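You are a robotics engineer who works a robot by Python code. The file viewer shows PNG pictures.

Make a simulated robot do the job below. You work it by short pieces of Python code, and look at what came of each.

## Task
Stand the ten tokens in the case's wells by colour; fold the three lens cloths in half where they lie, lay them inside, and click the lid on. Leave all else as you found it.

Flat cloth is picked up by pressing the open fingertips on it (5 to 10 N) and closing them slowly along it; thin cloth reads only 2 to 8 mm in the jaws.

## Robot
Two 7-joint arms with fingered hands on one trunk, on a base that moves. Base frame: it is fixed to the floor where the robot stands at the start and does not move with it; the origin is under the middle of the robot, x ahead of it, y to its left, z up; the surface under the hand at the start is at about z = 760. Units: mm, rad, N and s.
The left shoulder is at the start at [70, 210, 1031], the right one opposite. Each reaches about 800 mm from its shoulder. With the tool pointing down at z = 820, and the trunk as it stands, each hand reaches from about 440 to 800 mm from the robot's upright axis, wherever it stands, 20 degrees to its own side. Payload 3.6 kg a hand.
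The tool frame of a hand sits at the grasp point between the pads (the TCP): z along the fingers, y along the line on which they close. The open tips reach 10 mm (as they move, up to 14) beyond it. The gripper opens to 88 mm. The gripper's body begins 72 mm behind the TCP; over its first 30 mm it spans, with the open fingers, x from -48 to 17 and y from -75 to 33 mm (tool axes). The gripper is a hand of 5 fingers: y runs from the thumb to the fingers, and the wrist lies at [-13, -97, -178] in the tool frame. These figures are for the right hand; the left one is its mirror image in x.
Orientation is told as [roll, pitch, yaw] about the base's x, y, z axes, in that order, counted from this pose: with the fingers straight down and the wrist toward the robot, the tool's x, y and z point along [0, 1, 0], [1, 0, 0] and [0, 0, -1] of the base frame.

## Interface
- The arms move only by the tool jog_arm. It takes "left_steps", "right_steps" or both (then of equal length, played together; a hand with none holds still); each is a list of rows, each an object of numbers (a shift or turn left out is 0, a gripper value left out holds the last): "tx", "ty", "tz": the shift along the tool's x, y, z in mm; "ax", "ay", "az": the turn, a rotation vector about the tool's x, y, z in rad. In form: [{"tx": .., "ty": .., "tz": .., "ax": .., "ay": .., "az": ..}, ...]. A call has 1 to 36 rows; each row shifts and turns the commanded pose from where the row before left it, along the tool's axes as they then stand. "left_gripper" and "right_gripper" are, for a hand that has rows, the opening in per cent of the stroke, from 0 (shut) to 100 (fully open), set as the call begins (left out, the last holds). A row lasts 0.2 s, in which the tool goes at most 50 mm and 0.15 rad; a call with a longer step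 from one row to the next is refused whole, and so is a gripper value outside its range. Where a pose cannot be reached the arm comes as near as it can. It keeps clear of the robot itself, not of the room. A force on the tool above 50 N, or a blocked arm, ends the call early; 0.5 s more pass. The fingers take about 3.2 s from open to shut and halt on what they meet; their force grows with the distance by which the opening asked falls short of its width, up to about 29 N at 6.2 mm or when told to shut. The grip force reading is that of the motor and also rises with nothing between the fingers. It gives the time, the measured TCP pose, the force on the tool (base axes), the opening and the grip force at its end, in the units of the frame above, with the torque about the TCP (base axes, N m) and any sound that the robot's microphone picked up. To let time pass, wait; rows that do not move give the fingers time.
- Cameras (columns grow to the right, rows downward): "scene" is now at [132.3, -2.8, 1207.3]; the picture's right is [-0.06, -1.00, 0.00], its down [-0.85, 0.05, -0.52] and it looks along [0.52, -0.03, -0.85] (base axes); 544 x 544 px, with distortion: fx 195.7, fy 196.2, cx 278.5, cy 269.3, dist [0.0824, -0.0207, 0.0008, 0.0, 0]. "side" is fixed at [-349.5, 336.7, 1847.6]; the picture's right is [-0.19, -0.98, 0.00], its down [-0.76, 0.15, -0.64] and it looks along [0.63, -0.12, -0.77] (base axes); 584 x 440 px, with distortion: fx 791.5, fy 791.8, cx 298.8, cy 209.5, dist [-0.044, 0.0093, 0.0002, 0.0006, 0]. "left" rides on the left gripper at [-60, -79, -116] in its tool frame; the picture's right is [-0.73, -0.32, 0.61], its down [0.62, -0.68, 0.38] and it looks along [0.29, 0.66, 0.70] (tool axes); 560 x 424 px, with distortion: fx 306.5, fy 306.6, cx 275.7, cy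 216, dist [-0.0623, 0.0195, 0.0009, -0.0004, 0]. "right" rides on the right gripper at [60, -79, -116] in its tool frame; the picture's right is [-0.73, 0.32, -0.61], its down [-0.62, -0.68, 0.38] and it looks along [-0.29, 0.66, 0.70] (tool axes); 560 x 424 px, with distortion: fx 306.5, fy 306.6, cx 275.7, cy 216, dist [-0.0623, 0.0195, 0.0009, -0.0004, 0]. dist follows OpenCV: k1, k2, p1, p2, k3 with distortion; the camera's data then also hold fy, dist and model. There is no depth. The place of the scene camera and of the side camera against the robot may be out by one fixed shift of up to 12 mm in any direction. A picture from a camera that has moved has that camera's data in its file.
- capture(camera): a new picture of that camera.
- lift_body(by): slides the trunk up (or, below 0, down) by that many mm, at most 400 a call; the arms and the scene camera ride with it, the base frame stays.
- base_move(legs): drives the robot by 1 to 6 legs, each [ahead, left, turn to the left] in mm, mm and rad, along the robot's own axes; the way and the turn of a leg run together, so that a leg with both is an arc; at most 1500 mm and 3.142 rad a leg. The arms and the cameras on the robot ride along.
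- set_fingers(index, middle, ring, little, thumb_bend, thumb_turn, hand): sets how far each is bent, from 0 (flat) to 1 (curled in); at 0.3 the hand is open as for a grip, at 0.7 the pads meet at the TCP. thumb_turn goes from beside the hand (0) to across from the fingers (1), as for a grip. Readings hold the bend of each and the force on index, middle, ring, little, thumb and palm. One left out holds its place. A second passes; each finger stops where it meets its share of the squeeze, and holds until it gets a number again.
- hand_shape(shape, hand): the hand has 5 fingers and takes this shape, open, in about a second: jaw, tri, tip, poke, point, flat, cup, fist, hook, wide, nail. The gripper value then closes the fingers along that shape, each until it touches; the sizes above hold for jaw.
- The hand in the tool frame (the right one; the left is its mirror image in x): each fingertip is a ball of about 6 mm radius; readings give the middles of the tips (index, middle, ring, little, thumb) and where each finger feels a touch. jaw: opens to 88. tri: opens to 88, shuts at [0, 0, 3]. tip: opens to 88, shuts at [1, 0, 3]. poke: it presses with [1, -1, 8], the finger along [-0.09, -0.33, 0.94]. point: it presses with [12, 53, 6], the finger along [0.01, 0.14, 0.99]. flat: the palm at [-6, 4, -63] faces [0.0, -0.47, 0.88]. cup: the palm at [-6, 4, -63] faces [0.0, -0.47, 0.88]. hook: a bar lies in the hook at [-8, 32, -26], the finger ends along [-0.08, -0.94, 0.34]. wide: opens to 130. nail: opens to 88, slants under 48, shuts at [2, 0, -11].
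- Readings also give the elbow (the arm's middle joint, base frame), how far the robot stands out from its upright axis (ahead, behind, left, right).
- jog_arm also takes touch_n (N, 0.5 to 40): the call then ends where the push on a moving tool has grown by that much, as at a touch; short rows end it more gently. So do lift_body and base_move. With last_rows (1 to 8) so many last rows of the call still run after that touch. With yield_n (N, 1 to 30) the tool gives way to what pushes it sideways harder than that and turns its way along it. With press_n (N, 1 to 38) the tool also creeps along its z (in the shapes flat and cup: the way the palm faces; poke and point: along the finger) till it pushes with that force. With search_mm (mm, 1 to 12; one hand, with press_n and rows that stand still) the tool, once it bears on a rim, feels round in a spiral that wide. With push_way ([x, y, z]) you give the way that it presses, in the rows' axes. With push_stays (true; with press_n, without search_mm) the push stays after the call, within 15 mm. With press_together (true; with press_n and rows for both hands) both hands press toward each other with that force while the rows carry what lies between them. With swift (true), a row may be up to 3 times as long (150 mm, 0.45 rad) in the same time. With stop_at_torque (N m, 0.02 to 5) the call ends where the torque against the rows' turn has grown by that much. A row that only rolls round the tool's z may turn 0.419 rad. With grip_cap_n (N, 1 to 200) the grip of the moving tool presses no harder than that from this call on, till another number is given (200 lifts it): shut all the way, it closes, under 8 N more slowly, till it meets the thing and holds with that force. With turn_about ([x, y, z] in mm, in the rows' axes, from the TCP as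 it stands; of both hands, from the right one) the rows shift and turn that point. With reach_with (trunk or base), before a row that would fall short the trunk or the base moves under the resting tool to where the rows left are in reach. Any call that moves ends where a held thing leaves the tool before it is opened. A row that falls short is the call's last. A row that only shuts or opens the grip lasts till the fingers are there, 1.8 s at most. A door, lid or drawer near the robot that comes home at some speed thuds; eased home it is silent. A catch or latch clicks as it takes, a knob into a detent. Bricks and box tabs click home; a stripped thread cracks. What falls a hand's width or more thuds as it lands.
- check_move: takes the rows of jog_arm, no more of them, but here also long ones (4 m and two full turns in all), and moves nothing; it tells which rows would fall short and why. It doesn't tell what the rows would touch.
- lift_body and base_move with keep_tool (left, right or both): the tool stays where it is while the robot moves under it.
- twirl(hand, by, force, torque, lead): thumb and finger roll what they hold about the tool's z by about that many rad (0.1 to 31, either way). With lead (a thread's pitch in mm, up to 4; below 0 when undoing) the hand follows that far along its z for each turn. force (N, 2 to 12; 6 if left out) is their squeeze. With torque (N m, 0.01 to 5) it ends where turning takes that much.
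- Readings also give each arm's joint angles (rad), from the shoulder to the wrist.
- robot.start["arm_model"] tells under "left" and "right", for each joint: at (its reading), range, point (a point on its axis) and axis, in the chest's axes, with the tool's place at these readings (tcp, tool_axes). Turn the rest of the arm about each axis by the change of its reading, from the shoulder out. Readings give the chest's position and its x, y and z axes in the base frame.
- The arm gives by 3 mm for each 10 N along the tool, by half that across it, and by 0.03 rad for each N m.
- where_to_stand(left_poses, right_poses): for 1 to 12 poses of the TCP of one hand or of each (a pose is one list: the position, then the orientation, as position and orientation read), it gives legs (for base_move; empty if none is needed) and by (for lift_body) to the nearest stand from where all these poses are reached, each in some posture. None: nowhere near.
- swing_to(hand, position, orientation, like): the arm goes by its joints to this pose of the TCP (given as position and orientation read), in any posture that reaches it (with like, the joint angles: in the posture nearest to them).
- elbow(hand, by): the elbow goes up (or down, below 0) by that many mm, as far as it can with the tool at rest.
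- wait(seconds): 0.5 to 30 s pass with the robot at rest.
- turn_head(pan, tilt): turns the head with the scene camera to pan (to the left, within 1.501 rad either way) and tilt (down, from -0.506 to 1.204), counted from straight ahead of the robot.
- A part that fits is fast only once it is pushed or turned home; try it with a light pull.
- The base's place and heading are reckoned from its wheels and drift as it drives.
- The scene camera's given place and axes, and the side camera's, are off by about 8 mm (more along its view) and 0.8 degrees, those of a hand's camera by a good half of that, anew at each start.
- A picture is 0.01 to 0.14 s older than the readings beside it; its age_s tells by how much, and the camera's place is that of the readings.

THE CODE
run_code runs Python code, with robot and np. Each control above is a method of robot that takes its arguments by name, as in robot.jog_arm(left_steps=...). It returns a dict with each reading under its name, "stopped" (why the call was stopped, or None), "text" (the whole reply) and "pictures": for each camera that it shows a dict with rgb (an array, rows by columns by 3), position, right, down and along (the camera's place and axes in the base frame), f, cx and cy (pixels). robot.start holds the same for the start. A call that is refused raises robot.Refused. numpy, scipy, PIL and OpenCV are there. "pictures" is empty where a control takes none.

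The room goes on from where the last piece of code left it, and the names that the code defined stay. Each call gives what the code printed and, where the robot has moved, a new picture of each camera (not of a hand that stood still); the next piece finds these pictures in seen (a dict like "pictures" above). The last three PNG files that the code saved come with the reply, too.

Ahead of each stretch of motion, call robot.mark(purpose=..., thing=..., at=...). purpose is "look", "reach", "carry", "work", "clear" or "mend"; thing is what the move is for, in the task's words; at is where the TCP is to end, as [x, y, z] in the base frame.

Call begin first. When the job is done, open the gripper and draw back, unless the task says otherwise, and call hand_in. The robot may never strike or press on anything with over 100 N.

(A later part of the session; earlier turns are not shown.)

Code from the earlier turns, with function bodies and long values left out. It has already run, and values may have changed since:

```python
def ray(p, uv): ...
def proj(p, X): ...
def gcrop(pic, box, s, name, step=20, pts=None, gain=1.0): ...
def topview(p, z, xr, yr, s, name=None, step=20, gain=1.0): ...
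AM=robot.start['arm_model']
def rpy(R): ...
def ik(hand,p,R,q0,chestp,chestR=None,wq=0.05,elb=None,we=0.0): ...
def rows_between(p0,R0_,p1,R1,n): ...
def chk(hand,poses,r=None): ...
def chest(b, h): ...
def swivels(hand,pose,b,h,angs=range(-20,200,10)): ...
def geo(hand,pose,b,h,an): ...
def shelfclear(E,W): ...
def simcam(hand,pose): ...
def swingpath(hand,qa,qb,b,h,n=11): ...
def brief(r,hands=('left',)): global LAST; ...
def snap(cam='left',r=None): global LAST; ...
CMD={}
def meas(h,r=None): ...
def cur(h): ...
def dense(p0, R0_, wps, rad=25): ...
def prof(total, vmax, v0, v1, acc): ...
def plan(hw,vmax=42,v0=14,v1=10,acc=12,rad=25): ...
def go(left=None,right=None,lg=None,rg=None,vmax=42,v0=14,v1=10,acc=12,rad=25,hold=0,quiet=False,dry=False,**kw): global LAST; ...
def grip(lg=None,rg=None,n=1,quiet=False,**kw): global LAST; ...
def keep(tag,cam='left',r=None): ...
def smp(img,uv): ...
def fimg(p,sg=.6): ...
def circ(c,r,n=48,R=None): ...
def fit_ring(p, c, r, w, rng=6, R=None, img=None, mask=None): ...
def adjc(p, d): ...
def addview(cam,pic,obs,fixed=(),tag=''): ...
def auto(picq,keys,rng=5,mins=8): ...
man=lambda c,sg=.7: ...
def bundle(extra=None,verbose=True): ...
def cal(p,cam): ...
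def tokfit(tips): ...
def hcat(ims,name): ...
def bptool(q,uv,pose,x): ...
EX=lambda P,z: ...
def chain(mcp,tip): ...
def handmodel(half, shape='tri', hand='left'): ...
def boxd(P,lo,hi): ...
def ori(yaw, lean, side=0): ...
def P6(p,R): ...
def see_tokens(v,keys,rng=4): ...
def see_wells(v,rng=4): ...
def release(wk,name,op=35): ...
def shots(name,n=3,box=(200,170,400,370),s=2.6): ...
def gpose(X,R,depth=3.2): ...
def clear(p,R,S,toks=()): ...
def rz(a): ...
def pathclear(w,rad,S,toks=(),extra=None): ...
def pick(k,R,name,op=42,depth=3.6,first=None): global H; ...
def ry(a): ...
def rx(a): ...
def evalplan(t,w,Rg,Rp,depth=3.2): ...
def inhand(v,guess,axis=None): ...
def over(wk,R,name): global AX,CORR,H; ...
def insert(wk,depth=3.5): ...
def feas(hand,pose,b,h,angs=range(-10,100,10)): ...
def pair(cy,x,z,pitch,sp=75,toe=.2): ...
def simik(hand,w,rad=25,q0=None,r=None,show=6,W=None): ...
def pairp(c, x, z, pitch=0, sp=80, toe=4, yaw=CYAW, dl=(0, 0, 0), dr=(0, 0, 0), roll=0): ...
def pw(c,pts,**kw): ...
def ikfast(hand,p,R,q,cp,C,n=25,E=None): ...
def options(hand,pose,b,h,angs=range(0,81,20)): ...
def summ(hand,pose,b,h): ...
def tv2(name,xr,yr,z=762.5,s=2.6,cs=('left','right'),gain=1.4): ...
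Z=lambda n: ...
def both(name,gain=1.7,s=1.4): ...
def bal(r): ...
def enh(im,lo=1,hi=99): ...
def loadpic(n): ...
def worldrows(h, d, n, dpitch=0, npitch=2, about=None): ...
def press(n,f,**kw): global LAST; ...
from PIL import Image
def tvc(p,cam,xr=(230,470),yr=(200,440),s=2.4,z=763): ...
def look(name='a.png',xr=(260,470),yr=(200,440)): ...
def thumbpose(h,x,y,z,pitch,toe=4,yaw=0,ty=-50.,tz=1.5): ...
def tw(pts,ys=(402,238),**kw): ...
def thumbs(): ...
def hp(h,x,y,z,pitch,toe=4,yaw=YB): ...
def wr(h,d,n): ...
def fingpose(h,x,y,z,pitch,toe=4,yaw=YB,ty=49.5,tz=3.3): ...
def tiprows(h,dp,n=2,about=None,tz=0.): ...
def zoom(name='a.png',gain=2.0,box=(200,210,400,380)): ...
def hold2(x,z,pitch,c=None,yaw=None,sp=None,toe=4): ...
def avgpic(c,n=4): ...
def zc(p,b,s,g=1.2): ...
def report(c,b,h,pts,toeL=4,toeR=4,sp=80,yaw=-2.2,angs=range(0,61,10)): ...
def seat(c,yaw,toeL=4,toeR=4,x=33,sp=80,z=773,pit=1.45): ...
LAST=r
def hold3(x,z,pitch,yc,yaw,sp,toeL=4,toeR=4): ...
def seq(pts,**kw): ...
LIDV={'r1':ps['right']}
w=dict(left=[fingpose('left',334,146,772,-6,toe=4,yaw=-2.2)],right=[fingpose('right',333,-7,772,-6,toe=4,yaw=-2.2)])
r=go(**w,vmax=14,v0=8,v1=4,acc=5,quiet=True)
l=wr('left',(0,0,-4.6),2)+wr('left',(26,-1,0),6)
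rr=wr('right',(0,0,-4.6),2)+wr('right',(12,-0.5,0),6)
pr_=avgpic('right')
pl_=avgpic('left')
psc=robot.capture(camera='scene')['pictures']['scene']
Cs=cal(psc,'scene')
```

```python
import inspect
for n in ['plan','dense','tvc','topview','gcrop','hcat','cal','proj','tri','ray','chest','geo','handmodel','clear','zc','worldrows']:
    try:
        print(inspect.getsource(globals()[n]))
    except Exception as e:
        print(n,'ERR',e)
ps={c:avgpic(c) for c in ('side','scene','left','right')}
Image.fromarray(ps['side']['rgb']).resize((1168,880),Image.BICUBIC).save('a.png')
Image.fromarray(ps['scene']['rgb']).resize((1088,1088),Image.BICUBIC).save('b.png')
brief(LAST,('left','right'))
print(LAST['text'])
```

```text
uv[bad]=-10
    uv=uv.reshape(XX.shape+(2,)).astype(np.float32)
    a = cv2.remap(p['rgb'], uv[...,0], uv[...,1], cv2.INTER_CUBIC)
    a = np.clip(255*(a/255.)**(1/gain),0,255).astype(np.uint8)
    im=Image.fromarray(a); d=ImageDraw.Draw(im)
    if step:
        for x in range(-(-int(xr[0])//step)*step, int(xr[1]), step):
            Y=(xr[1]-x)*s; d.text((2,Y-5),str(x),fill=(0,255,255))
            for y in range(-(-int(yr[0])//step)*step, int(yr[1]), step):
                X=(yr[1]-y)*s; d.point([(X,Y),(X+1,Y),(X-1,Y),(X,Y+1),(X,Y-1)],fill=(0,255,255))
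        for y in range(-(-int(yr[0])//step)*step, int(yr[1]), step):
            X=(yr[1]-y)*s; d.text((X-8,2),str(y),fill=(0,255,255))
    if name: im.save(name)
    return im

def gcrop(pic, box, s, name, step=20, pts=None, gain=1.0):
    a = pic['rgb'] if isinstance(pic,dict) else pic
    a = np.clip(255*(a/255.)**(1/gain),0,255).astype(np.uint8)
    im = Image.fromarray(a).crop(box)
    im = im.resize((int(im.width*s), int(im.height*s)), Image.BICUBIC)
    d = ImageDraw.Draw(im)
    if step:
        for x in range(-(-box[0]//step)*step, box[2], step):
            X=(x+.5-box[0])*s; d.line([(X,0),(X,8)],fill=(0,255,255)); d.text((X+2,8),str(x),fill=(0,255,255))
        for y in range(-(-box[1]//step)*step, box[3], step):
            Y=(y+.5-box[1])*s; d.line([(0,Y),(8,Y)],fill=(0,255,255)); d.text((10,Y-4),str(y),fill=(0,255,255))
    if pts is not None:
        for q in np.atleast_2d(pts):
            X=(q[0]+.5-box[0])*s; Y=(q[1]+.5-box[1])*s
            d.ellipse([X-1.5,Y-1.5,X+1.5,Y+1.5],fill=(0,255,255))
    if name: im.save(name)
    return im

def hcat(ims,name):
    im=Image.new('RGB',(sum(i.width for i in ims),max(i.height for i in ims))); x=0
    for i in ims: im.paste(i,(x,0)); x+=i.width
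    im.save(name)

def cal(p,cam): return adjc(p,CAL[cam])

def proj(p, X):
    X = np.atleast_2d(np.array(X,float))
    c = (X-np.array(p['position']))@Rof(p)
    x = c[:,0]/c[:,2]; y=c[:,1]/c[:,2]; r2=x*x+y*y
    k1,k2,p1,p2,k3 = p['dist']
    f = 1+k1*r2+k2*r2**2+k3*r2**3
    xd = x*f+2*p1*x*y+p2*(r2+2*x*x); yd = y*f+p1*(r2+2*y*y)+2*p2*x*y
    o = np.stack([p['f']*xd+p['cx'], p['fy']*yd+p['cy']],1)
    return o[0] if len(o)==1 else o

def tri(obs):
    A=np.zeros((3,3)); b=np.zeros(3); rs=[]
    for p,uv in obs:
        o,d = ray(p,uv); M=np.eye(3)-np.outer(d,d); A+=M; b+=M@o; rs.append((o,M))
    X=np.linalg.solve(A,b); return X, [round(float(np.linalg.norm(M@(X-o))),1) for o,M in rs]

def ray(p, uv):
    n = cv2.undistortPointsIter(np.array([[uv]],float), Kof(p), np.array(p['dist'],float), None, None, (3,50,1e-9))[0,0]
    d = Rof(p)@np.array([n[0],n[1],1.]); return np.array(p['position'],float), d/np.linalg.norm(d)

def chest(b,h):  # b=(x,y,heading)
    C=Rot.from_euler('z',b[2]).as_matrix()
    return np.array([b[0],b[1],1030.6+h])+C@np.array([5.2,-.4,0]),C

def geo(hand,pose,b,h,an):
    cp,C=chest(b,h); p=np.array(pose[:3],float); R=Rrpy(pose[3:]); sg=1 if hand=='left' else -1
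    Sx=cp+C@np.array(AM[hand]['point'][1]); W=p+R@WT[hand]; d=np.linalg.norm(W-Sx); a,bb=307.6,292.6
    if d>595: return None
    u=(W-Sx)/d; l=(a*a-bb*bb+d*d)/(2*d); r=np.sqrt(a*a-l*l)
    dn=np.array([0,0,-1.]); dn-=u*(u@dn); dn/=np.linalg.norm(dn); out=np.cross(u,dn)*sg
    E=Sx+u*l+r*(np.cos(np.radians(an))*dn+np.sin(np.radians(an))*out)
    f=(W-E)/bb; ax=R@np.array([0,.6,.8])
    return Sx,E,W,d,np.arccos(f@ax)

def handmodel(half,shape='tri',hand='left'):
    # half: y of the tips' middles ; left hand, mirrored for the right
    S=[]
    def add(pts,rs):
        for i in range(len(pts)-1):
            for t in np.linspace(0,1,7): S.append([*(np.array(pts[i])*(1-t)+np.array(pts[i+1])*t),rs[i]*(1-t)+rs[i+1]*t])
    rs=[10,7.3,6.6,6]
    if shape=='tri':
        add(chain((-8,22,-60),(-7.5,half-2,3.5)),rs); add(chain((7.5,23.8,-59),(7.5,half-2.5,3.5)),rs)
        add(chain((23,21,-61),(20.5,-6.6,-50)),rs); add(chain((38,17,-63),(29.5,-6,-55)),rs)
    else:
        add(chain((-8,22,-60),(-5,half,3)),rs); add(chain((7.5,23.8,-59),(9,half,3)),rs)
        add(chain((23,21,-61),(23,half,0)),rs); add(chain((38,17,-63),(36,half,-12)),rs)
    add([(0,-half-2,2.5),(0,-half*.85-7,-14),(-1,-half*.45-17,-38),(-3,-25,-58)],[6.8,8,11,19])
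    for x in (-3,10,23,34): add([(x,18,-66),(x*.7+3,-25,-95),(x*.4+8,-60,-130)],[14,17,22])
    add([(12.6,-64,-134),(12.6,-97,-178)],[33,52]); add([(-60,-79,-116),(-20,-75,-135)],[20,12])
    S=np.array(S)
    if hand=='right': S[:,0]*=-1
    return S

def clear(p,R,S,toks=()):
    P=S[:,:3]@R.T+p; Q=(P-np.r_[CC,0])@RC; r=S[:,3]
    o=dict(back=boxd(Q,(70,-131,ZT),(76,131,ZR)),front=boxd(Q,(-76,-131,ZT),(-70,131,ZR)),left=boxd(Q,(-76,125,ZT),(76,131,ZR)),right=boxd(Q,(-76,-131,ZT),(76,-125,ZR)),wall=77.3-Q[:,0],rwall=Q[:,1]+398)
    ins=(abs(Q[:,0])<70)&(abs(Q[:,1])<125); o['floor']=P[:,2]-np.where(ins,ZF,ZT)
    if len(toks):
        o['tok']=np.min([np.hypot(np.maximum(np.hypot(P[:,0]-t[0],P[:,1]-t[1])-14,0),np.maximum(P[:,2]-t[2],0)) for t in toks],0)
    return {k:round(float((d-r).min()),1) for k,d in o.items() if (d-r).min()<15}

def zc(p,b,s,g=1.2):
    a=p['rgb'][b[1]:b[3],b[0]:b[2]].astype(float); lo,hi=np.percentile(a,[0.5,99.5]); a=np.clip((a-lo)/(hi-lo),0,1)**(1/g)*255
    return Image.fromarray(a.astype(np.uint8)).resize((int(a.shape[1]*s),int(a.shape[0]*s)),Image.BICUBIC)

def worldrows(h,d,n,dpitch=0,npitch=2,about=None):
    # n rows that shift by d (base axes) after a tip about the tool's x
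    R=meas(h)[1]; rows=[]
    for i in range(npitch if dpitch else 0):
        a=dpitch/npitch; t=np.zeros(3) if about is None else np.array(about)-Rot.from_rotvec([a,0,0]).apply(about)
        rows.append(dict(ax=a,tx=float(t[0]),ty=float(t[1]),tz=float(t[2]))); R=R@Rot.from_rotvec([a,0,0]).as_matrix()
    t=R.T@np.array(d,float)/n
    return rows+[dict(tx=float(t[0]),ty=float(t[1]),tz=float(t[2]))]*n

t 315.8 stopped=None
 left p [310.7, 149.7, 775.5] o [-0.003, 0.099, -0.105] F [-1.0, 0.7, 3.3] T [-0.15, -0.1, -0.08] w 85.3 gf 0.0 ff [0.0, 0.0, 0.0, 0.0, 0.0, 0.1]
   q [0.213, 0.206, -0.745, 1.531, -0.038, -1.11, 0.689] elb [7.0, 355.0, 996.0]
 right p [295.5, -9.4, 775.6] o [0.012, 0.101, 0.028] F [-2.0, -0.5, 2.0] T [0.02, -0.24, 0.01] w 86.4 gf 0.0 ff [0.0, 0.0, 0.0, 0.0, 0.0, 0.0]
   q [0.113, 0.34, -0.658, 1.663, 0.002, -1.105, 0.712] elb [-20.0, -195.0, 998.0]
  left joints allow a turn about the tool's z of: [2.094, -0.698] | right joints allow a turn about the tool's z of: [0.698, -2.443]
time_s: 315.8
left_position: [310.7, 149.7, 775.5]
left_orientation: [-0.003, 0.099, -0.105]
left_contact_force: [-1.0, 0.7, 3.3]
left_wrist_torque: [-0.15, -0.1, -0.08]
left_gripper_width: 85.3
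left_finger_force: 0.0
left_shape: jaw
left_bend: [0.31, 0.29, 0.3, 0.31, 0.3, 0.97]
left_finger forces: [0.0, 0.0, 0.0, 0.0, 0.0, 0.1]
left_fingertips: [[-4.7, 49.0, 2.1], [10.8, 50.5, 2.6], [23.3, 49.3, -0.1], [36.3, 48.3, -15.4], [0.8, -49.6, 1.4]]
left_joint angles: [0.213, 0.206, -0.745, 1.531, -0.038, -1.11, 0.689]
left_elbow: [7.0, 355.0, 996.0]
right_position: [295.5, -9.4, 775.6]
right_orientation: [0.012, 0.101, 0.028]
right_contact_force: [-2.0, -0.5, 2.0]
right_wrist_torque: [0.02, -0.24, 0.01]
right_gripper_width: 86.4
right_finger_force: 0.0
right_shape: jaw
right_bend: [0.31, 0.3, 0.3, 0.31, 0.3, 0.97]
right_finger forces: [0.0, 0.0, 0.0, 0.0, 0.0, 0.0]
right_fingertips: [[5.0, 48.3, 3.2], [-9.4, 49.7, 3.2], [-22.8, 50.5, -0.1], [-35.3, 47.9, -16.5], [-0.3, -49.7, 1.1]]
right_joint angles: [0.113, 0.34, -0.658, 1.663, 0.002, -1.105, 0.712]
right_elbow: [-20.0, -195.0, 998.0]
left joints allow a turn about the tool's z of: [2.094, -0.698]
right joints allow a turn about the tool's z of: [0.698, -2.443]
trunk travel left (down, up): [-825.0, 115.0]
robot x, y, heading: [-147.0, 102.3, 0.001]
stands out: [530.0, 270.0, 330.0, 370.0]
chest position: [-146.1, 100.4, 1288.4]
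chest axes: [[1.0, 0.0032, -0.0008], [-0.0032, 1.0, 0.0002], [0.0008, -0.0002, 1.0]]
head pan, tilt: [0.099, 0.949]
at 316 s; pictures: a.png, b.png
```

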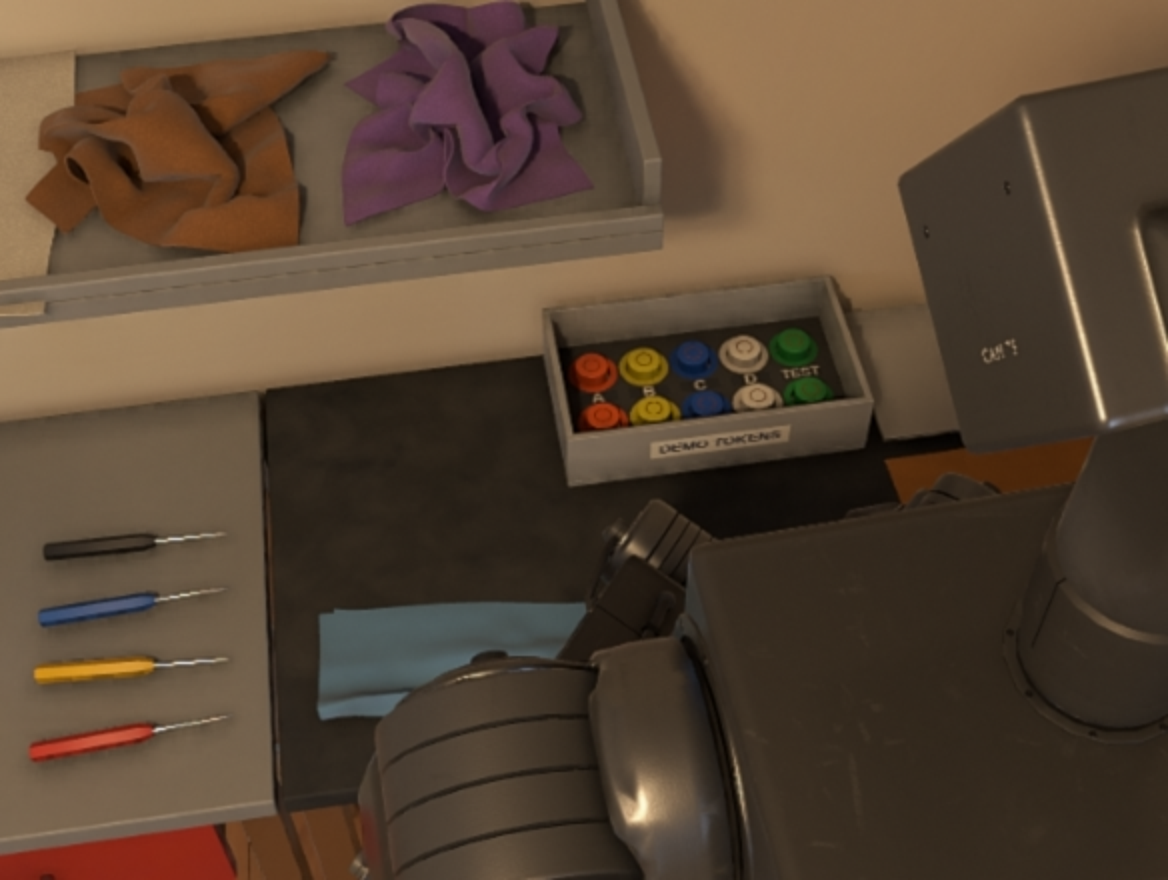

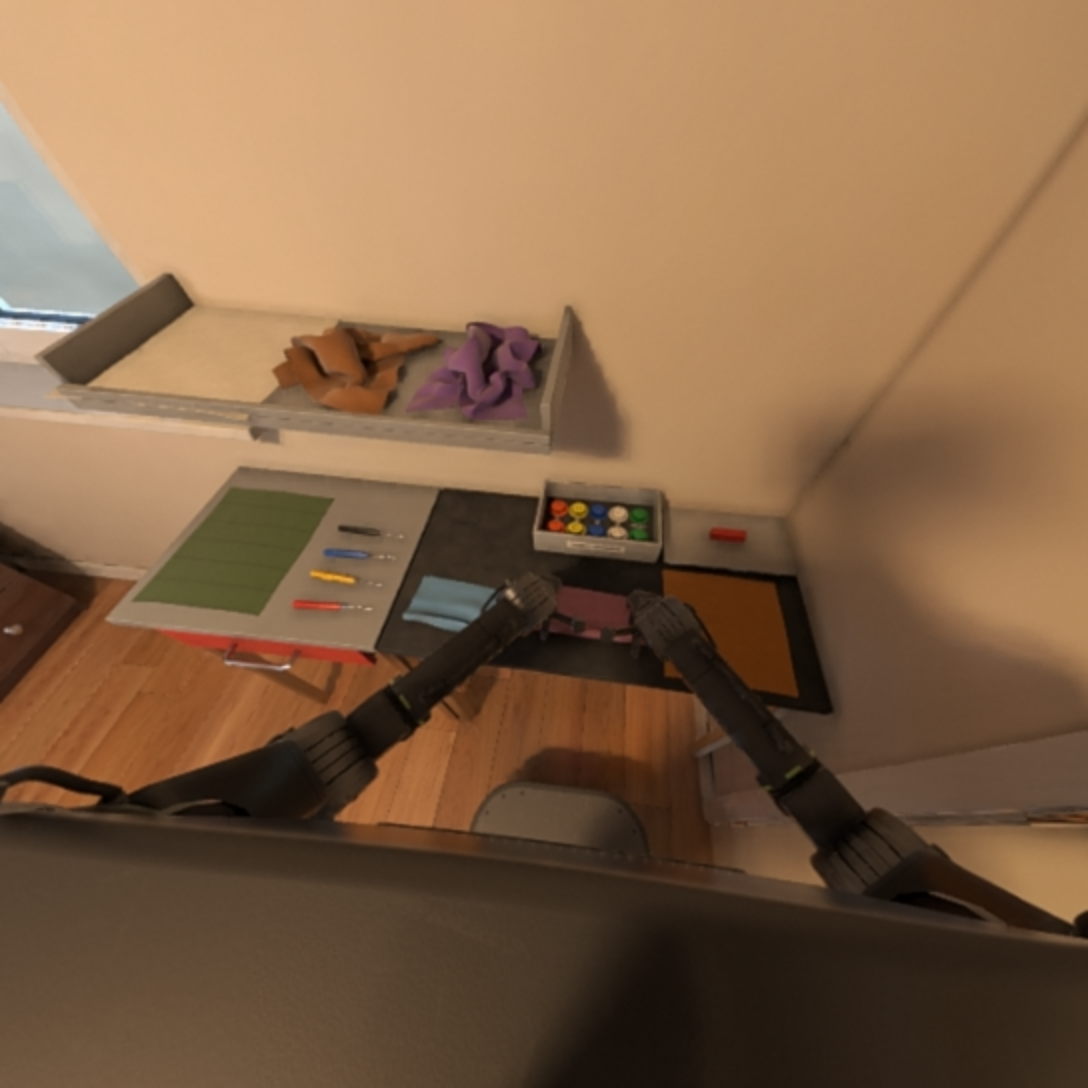

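```python
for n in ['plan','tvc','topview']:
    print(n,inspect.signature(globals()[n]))
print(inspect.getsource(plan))
CO=np.array([322.,-178.])
pts=[(21,769,1.45),(55,845,7),(85,888,14),(110,896,18),(0,803,16),(-95,775.5,14)]
for b,h in [((-185,55,-0.25),260),((-170,80,-0.3),260),((-160,100,-0.3),240),((-200,60,-0.15),240)]:
    print(b,h); report(CO,b,h,pts,toeL=20,toeR=-8,sp=73,angs=range(0,41,10))
```

```text
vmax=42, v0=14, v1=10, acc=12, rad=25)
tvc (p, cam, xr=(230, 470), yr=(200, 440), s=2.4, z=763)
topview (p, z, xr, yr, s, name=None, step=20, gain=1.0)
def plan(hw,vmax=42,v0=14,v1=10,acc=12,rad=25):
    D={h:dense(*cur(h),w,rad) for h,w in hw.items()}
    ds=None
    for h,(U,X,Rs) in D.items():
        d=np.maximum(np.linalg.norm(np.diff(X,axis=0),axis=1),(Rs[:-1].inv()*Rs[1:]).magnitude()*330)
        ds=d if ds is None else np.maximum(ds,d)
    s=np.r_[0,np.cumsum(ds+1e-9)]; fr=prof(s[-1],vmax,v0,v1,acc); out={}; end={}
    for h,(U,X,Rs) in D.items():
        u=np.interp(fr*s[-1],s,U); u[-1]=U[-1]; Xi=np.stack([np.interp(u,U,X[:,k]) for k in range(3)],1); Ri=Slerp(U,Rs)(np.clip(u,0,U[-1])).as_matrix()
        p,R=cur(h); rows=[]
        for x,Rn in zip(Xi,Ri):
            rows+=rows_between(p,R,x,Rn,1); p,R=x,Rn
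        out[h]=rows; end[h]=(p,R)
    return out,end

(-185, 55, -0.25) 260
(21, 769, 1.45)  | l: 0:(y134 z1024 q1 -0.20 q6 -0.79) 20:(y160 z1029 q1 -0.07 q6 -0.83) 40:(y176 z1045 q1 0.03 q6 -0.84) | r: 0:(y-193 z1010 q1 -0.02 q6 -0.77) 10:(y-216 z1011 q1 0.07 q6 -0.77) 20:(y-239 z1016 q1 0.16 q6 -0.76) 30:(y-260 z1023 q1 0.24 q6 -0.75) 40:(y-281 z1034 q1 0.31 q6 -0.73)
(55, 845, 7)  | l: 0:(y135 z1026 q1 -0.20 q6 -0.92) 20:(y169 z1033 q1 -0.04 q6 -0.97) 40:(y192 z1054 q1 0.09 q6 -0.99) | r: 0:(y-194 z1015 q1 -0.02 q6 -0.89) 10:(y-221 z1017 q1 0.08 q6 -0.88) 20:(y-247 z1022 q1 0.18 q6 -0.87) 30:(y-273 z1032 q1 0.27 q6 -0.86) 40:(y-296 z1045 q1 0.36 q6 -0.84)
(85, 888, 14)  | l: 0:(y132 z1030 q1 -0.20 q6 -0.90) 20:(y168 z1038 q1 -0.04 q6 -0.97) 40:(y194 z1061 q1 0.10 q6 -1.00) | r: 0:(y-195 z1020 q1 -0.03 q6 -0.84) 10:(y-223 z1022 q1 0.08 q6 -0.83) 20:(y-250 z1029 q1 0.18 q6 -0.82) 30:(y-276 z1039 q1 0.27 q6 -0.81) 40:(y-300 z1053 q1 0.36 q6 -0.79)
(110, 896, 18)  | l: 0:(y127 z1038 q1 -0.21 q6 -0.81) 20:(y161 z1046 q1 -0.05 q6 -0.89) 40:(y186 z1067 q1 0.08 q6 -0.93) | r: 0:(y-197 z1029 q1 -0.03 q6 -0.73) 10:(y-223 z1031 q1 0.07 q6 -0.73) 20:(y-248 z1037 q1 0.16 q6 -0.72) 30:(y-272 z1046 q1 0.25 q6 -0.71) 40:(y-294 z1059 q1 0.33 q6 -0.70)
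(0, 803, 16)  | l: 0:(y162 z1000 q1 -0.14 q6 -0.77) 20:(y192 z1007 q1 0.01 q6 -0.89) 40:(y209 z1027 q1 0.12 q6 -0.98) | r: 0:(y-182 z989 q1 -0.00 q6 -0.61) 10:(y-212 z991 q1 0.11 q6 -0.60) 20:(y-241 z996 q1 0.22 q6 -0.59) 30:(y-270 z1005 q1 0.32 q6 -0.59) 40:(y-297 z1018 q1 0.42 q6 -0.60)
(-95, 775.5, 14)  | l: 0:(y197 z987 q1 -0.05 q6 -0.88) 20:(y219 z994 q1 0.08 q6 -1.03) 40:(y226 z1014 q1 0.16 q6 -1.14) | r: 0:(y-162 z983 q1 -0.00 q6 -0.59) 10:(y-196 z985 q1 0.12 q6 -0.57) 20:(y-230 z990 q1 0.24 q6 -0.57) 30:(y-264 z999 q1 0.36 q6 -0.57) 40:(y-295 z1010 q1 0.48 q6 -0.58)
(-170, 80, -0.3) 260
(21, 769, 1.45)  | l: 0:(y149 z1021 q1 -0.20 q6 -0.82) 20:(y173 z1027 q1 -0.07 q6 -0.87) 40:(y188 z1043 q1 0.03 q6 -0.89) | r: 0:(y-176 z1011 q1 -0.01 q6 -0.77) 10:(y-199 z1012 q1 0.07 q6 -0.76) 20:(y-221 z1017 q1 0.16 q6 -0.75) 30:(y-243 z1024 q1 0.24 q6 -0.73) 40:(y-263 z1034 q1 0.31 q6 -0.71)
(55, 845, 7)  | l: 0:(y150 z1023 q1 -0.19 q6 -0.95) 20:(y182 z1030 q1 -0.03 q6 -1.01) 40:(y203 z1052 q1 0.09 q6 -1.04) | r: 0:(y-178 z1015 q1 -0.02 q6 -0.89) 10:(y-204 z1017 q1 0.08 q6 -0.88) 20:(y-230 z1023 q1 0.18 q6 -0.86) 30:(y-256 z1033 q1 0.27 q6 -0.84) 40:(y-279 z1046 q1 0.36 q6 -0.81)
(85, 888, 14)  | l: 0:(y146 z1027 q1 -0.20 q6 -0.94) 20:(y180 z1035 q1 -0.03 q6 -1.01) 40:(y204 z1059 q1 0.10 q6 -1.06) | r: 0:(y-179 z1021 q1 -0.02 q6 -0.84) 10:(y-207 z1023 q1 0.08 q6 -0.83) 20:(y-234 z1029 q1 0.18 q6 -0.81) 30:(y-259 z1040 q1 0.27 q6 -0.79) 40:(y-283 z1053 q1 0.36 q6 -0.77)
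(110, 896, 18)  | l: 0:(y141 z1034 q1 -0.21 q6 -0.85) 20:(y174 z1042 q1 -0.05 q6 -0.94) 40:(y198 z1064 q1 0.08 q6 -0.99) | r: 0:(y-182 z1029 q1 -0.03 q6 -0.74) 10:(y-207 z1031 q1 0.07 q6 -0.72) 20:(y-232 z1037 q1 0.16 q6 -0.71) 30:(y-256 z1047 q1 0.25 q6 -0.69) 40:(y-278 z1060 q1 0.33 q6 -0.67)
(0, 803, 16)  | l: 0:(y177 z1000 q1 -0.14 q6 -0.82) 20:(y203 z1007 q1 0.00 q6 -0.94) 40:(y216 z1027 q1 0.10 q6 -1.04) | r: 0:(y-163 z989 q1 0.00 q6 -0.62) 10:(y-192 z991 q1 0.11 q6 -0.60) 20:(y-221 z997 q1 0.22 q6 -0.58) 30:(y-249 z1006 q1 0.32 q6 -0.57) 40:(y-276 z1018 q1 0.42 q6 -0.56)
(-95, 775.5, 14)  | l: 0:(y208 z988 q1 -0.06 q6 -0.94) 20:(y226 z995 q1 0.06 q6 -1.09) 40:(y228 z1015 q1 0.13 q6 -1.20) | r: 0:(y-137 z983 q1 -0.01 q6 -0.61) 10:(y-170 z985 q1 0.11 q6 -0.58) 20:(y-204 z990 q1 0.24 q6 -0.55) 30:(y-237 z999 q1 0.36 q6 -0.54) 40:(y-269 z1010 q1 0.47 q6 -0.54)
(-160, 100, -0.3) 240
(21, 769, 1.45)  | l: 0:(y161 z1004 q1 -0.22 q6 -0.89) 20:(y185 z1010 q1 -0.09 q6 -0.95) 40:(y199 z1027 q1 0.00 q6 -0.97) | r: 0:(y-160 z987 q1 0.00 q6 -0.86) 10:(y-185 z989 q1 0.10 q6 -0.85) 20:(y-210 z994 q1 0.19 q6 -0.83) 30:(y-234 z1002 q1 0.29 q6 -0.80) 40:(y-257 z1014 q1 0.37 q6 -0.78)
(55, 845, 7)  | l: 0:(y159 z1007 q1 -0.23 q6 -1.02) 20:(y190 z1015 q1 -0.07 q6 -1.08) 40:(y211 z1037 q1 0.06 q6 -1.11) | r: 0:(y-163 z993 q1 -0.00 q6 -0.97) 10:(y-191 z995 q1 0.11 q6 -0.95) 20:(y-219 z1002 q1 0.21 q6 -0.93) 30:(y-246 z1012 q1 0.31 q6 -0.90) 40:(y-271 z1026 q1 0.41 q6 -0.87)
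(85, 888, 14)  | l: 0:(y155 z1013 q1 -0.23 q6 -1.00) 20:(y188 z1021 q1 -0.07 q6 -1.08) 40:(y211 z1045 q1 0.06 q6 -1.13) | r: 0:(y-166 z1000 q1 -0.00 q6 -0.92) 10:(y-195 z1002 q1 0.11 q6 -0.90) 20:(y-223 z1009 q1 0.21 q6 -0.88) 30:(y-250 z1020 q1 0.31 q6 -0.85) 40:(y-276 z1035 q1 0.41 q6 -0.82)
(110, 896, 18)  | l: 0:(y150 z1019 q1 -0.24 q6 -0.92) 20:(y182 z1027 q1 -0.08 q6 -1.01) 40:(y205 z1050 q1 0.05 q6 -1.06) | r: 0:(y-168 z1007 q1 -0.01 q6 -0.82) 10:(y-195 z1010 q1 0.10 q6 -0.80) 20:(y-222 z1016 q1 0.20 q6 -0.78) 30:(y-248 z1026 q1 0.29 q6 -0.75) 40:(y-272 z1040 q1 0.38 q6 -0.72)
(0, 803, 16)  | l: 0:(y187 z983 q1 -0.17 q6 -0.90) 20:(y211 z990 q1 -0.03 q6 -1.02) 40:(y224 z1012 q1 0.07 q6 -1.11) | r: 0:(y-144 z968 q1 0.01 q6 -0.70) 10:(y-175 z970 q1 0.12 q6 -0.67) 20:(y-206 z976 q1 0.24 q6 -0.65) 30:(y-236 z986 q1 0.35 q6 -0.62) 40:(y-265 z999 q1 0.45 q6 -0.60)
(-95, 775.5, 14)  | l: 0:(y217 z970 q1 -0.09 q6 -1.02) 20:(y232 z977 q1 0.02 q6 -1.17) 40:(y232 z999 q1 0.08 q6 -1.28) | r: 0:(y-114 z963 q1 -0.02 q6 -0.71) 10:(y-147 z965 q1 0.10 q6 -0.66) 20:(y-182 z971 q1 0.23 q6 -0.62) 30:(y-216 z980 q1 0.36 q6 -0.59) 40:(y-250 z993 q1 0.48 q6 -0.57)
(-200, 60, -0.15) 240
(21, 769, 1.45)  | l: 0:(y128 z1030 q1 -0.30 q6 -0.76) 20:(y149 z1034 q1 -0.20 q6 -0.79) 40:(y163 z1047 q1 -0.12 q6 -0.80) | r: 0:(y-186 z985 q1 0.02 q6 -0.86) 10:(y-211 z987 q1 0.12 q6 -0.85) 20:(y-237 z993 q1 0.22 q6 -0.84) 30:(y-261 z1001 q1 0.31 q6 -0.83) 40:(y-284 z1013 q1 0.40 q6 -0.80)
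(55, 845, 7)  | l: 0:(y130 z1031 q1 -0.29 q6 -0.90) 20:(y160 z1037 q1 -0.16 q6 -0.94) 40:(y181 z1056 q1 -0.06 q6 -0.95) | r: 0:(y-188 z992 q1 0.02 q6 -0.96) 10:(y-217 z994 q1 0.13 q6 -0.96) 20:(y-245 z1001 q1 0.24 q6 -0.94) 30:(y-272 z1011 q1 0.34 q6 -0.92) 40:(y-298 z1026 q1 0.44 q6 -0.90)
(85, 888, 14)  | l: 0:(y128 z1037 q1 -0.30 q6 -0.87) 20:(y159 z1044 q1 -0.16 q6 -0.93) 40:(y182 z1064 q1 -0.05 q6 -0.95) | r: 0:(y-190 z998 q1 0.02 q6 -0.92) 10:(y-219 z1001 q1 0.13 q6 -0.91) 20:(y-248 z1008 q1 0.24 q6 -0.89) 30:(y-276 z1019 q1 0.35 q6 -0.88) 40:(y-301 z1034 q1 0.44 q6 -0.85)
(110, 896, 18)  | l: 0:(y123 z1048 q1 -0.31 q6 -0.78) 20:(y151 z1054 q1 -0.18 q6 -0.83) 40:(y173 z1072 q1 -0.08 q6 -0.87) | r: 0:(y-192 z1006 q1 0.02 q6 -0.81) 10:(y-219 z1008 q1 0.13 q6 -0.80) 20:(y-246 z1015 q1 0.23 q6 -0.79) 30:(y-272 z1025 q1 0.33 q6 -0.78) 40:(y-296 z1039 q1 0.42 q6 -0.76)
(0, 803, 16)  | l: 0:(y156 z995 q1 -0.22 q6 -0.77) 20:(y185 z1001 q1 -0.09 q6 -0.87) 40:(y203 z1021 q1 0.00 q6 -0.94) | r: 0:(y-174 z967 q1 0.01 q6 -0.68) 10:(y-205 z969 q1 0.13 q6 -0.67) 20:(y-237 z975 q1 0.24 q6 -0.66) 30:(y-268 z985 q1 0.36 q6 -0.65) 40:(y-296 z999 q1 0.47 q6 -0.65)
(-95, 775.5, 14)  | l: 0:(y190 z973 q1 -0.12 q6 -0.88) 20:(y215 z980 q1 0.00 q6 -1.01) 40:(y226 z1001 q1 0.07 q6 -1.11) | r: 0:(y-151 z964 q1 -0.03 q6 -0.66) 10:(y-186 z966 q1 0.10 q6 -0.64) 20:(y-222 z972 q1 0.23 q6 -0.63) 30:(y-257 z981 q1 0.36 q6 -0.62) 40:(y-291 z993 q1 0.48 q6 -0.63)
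at 316 s; pictures: none, as the robot has not moved
```

```python
pts=[(21,769,1.45),(50,845,7),(95,888,16),(135,896,22),(85,826,19),(30,803,16),(-10,775.5,14)]
for b,h in [((-147,102,-0.28),260),((-140,92,-0.28),250)]:
    print(b,h); report(CO,b,h,pts,toeL=8,toeR=0,sp=78,angs=range(0,41,10))
# top view of the orange cloth from scene camera
topview(cal(ps['scene'],'scene'),762,(170,640),(-380,200),1.8,'a.png',20,1.4)
```

```text
(-147, 102, -0.28) 260
(21, 769, 1.45)  | l: 0:(y152 z1030 q1 -0.27 q6 -0.93) 20:(y171 z1035 q1 -0.16 q6 -1.00) 40:(y181 z1049 q1 -0.09 q6 -1.03) | r: 0:(y-163 z1004 q1 0.03 q6 -0.84) 10:(y-186 z1006 q1 0.12 q6 -0.81) 20:(y-210 z1011 q1 0.21 q6 -0.77) 30:(y-234 z1019 q1 0.31 q6 -0.74) 40:(y-256 z1029 q1 0.39 q6 -0.69)
(50, 845, 7)  | l: 0:(y158 z1027 q1 -0.26 q6 -1.07) 20:(y184 z1034 q1 -0.11 q6 -1.16) 40:(y200 z1055 q1 -0.01 q6 -1.21) | r: 0:(y-164 z1006 q1 0.02 q6 -0.96) 10:(y-192 z1009 q1 0.13 q6 -0.92) 20:(y-220 z1015 q1 0.24 q6 -0.88) 30:(y-247 z1025 q1 0.34 q6 -0.84) 40:(y-272 z1039 q1 0.44 q6 -0.79)
(95, 888, 16)  | l: 0:(y151 z1036 q1 -0.27 q6 -1.00) 20:(y179 z1043 q1 -0.12 q6 -1.11) 40:(y197 z1064 q1 -0.01 q6 -1.18) | r: 0:(y-169 z1016 q1 0.02 q6 -0.85) 10:(y-196 z1018 q1 0.13 q6 -0.81) 20:(y-224 z1024 q1 0.24 q6 -0.77) 30:(y-250 z1035 q1 0.34 q6 -0.73) 40:(y-275 z1049 q1 0.43 q6 -0.68)
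(135, 896, 22)  | l: 0:(y142 z1049 q1 -0.29 q6 -0.86) 20:(y167 z1055 q1 -0.15 q6 -0.98) 40:(y184 z1074 q1 -0.05 q6 -1.06) | r: 0:(y-174 z1029 q1 0.02 q6 -0.68) 10:(y-198 z1031 q1 0.12 q6 -0.64) 20:(y-222 z1037 q1 0.21 q6 -0.60) 30:(y-245 z1046 q1 0.30 q6 -0.56) 40:(y-267 z1058 q1 0.38 q6 -0.52)
(85, 826, 19)  | l: 0:(y150 z1033 q1 -0.27 q6 -0.83) 20:(y171 z1039 q1 -0.16 q6 -0.94) 40:(y182 z1054 q1 -0.07 q6 -1.03) | r: 0:(y-166 z1009 q1 0.03 q6 -0.61) 10:(y-190 z1011 q1 0.12 q6 -0.56) 20:(y-213 z1016 q1 0.21 q6 -0.52) 30:(y-237 z1024 q1 0.30 q6 -0.47) 40:(y-259 z1036 q1 0.39 q6 -0.43)
(30, 803, 16)  | l: 0:(y167 z1016 q1 -0.24 q6 -0.91) 20:(y187 z1022 q1 -0.12 q6 -1.04) 40:(y196 z1039 q1 -0.04 q6 -1.13) | r: 0:(y-153 z993 q1 0.02 q6 -0.67) 10:(y-180 z995 q1 0.13 q6 -0.62) 20:(y-207 z1000 q1 0.23 q6 -0.57) 30:(y-234 z1009 q1 0.33 q6 -0.53) 40:(y-260 z1021 q1 0.43 q6 -0.48)
(-10, 775.5, 14)  | l: 0:(y175 z1009 q1 -0.22 q6 -0.94) 20:(y192 z1015 q1 -0.11 q6 -1.06) 40:(y198 z1031 q1 -0.05 q6 -1.15) | r: 0:(y-144 z987 q1 0.01 q6 -0.67) 10:(y-171 z989 q1 0.12 q6 -0.61) 20:(y-199 z994 q1 0.23 q6 -0.56) 30:(y-227 z1002 q1 0.34 q6 -0.51) 40:(y-254 z1013 q1 0.44 q6 -0.46)
(-140, 92, -0.28) 250
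(21, 769, 1.45)  | l: 0:(y156 z1010 q1 -0.24 q6 -0.99) 20:(y178 z1015 q1 -0.11 q6 -1.06) 40:(y190 z1032 q1 -0.02 q6 -1.10) | r: 0:(y-167 z989 q1 0.02 q6 -0.88) 10:(y-192 z991 q1 0.12 q6 -0.85) 20:(y-218 z996 q1 0.22 q6 -0.82) 30:(y-244 z1005 q1 0.32 q6 -0.78) 40:(y-268 z1017 q1 0.41 q6 -0.74)
(50, 845, 7)  | l: 0:(y158 z1010 q1 -0.23 q6 -1.12) 20:(y187 z1018 q1 -0.08 q6 -1.21) 40:(y204 z1041 q1 0.03 q6 -1.26) | r: 0:(y-169 z993 q1 0.02 q6 -1.00) 10:(y-198 z995 q1 0.13 q6 -0.97) 20:(y-228 z1002 q1 0.24 q6 -0.93) 30:(y-257 z1012 q1 0.35 q6 -0.89) 40:(y-284 z1027 q1 0.46 q6 -0.84)
(95, 888, 16)  | l: 0:(y150 z1018 q1 -0.25 q6 -1.05) 20:(y181 z1026 q1 -0.09 q6 -1.16) 40:(y201 z1050 q1 0.03 q6 -1.23) | r: 0:(y-174 z1001 q1 0.02 q6 -0.89) 10:(y-203 z1004 q1 0.13 q6 -0.86) 20:(y-232 z1011 q1 0.24 q6 -0.82) 30:(y-260 z1022 q1 0.35 q6 -0.77) 40:(y-287 z1037 q1 0.45 q6 -0.73)
(135, 896, 22)  | l: 0:(y142 z1029 q1 -0.26 q6 -0.91) 20:(y170 z1037 q1 -0.11 q6 -1.03) 40:(y190 z1057 q1 -0.00 q6 -1.12) | r: 0:(y-179 z1014 q1 0.01 q6 -0.73) 10:(y-205 z1016 q1 0.11 q6 -0.69) 20:(y-231 z1022 q1 0.21 q6 -0.65) 30:(y-256 z1032 q1 0.31 q6 -0.61) 40:(y-279 z1045 q1 0.40 q6 -0.57)
(85, 826, 19)  | l: 0:(y153 z1013 q1 -0.24 q6 -0.87) 20:(y177 z1020 q1 -0.11 q6 -1.00) 40:(y191 z1038 q1 -0.02 q6 -1.09) | r: 0:(y-170 z994 q1 0.02 q6 -0.65) 10:(y-196 z996 q1 0.12 q6 -0.60) 20:(y-222 z1002 q1 0.22 q6 -0.56) 30:(y-247 z1011 q1 0.32 q6 -0.52) 40:(y-271 z1023 q1 0.41 q6 -0.48)
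(30, 803, 16)  | l: 0:(y170 z999 q1 -0.20 q6 -0.96) 20:(y192 z1005 q1 -0.07 q6 -1.09) 40:(y203 z1025 q1 0.01 q6 -1.18) | r: 0:(y-158 z980 q1 0.01 q6 -0.70) 10:(y-186 z982 q1 0.13 q6 -0.66) 20:(y-215 z988 q1 0.24 q6 -0.61) 30:(y-244 z997 q1 0.34 q6 -0.57) 40:(y-271 z1010 q1 0.45 q6 -0.53)
(-10, 775.5, 14)  | l: 0:(y179 z992 q1 -0.18 q6 -0.98) 20:(y198 z999 q1 -0.06 q6 -1.11) 40:(y205 z1017 q1 0.01 q6 -1.21) | r: 0:(y-148 z975 q1 0.01 q6 -0.70) 10:(y-177 z977 q1 0.12 q6 -0.64) 20:(y-207 z982 q1 0.23 q6 -0.59) 30:(y-236 z991 q1 0.34 q6 -0.55) 40:(y-265 z1003 q1 0.45 q6 -0.51)
at 316 s; pictures: a.png
```

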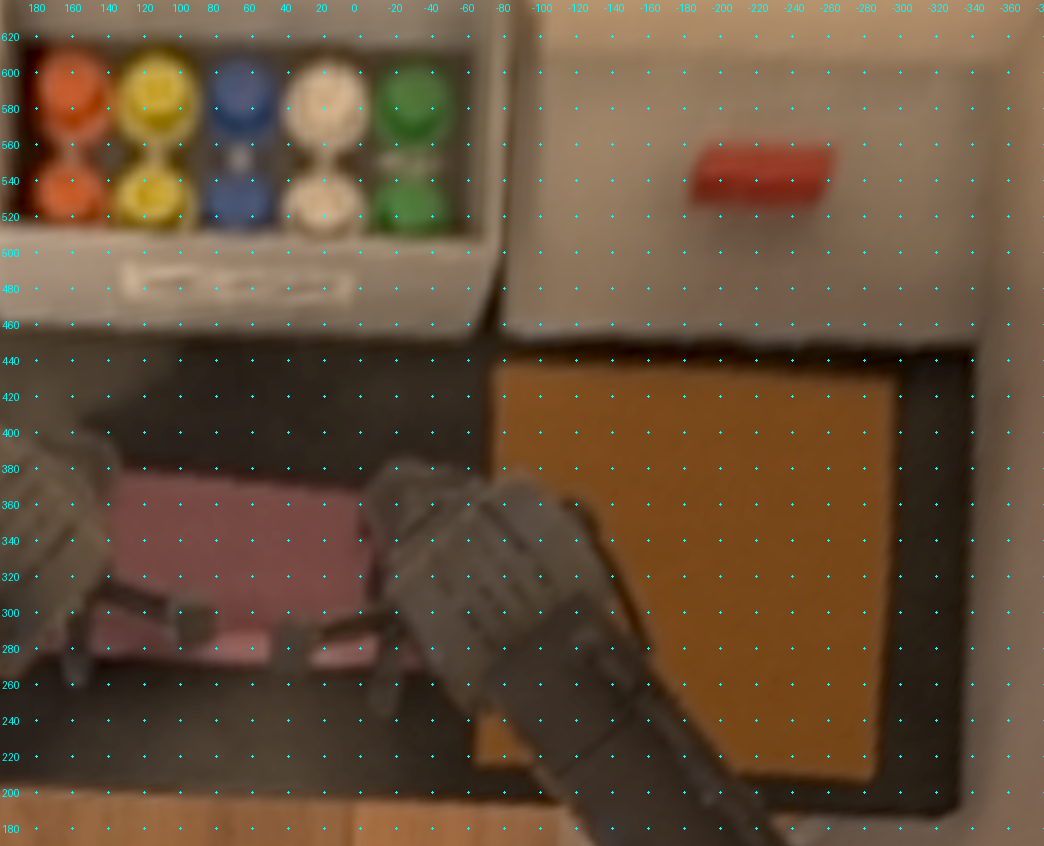

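```python
CMD.clear()
pl,Rl=meas('left'); pr,Rr=meas('right')
robot.mark(purpose='clear',thing='pink lens cloth',at=[float(v) for v in pr+[12,0,65]])
r=go(left=[P6(pl+[0,0,30],Rl),P6(pl+[12,0,65],Rl)],right=[P6(pr+[0,0,30],Rr),P6(pr+[12,0,65],Rr)],vmax=26,v0=8,quiet=True)
robot.mark(purpose='reach',thing='orange lens cloth',at=[340.,-255.,770.])
r=robot.base_move(legs=[[4,-6,-0.28]]); CMD.clear(); brief(r,('left','right')); print(r['robot x, y, heading'],r['chest position'])
ps={c:avgpic(c) for c in ('scene','left','right')}
topview(cal(ps['scene'],'scene'),762,(170,640),(-380,200),1.8,'a.png',20,1.4)
hcat([gcrop(ps[c],(0,0,560,424),1.4,None,0,gain=1.7) for c in ('left','right')],'b.png')
```

```text
t 319.1 stopped=None
 left p [322.3, 12.0, 839.4] o [-0.003, 0.105, -0.384] F [0.9, 1.1, -0.1] T [-0.16, 0.11, -0.08] w 85.3 gf 0.1 ff [0.0, 0.1, 0.0, 0.0, 0.1, 0.1]
   q [0.262, 0.216, -0.707, 1.7, 0.023, -1.311, 0.639] elb [90.0, 296.0, 1001.0]
 right p [263.0, -137.2, 839.8] o [0.014, 0.106, -0.251] F [-0.7, -0.4, 0.1] T [0.03, -0.05, 0.03] w 86.8 gf 0.1 ff [0.1, 0.0, 0.0, 0.0, 0.0, 0.0]
   q [0.164, 0.358, -0.62, 1.834, 0.072, -1.307, 0.67] elb [-91.0, -235.0, 1003.0]
[-143.5, 90.2, -0.271] [-141.4, 93.3, 1288.3]
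at 319 s; pictures: scene, right, left, side, a.png, b.png
```

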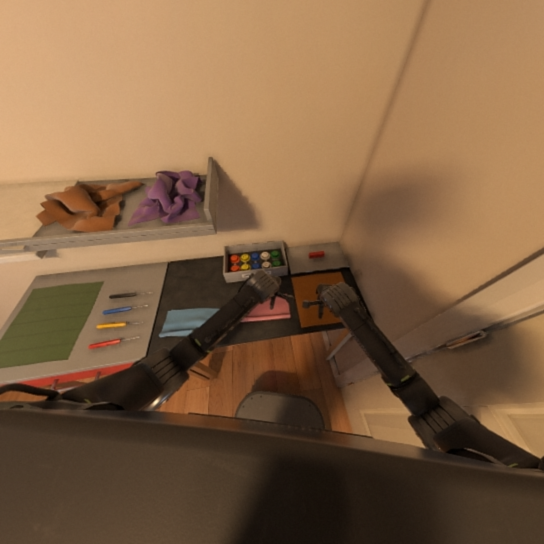

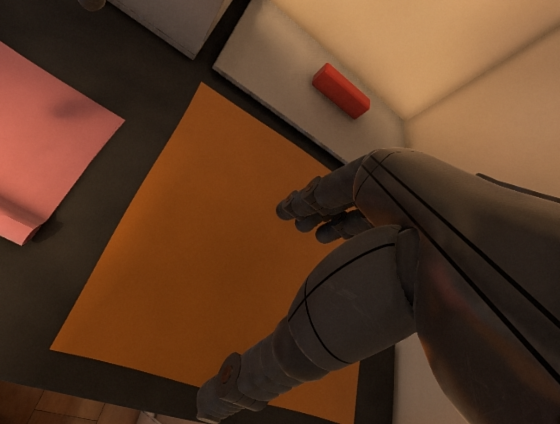

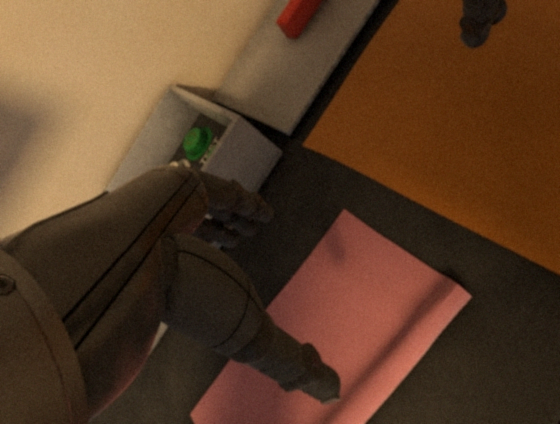

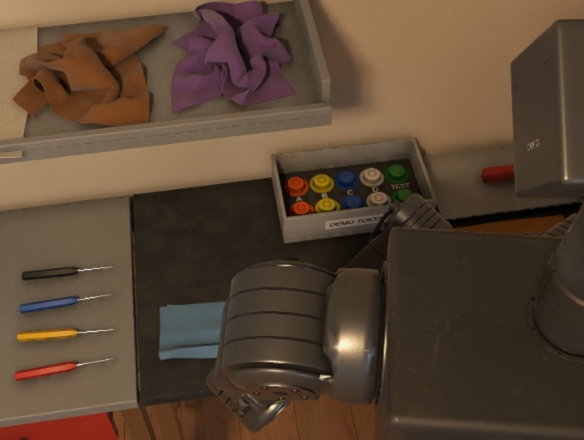

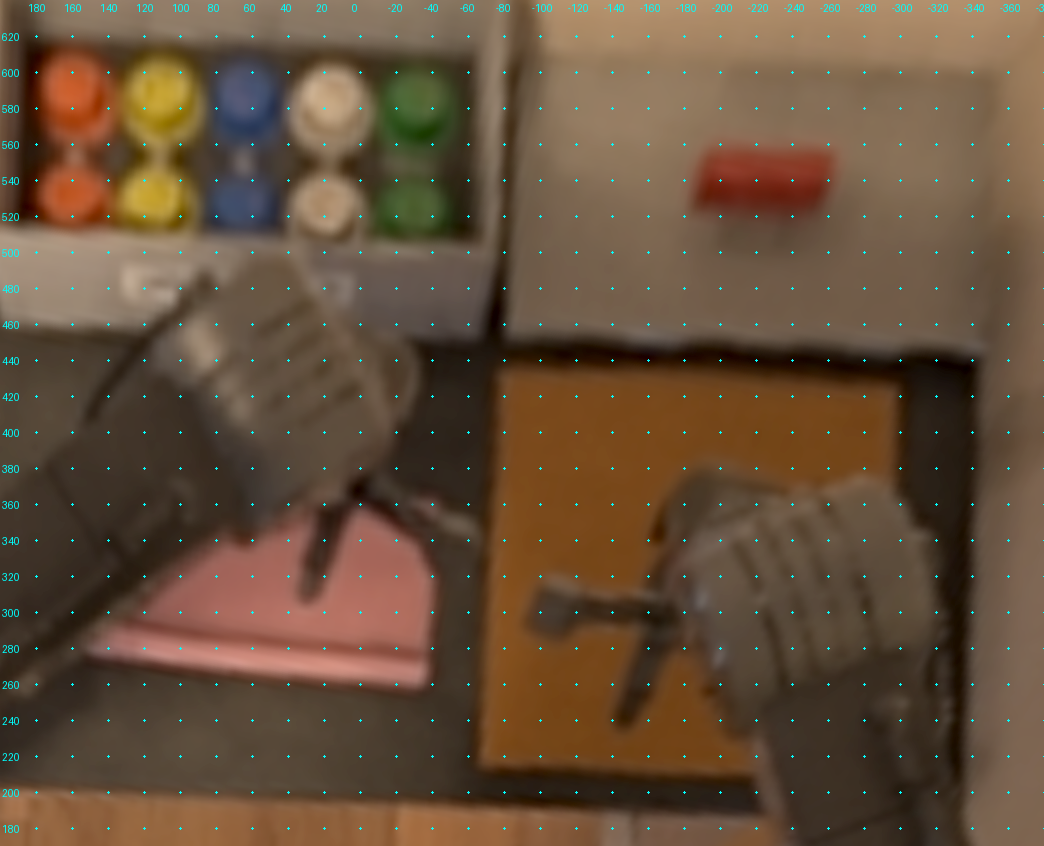

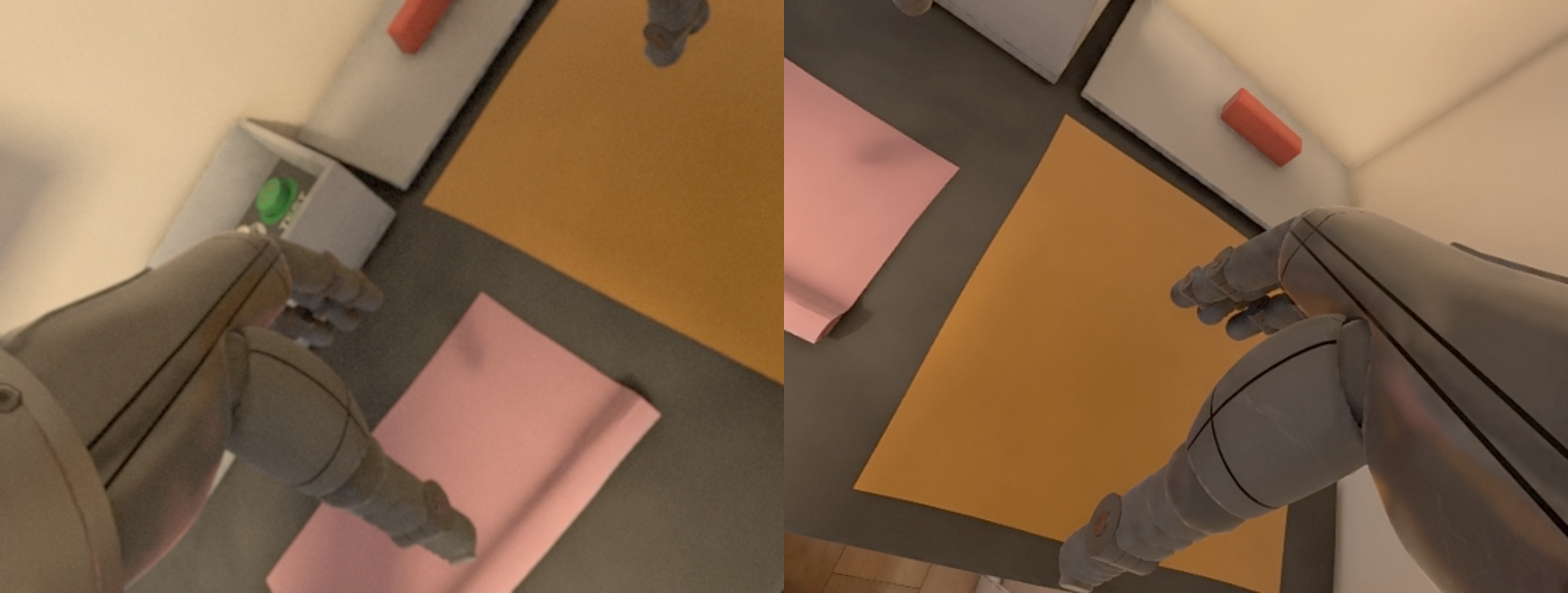

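```python
SC1=cal(ps['scene'],'scene'); LIDV['o1L']=cal(ps['left'],'left'); LIDV['o1R']=cal(ps['right'],'right'); LIDV['side2']=avgpic('side')
gcrop(ps['scene'],(300,260,544,480),4.5,'a.png',20,gain=1.5,pts=[proj(SC1,LAST['right_elbow'])])
for uv in [(450,345),(485,335),(470,343),(400,360),(544,315)]:
    o,d=ray(SC1,uv)
    print(uv,[ (o+d*(y-o[1])/d[1]).round(0) for y in (-270,-300,-330)])
print(SC1['position'])
```

```text
(450, 345) [array([  33., -270., 1087.]), array([  37., -300., 1052.]), array([  42., -330., 1016.])]
(485, 335) [array([  29., -270., 1159.]), array([  33., -300., 1130.]), array([  37., -330., 1100.])]
(470, 343) [array([  26., -270., 1127.]), array([  30., -300., 1095.]), array([  34., -330., 1062.])]
(400, 360) [array([  41., -270.,  913.]), array([  46., -300.,  861.]), array([  52., -330.,  809.])]
(544, 315) [array([  27., -270., 1240.]), array([  31., -300., 1218.]), array([  35., -330., 1197.])]
[ -15.7   57.2 1476. ]
at 319 s; pictures: a.png
```

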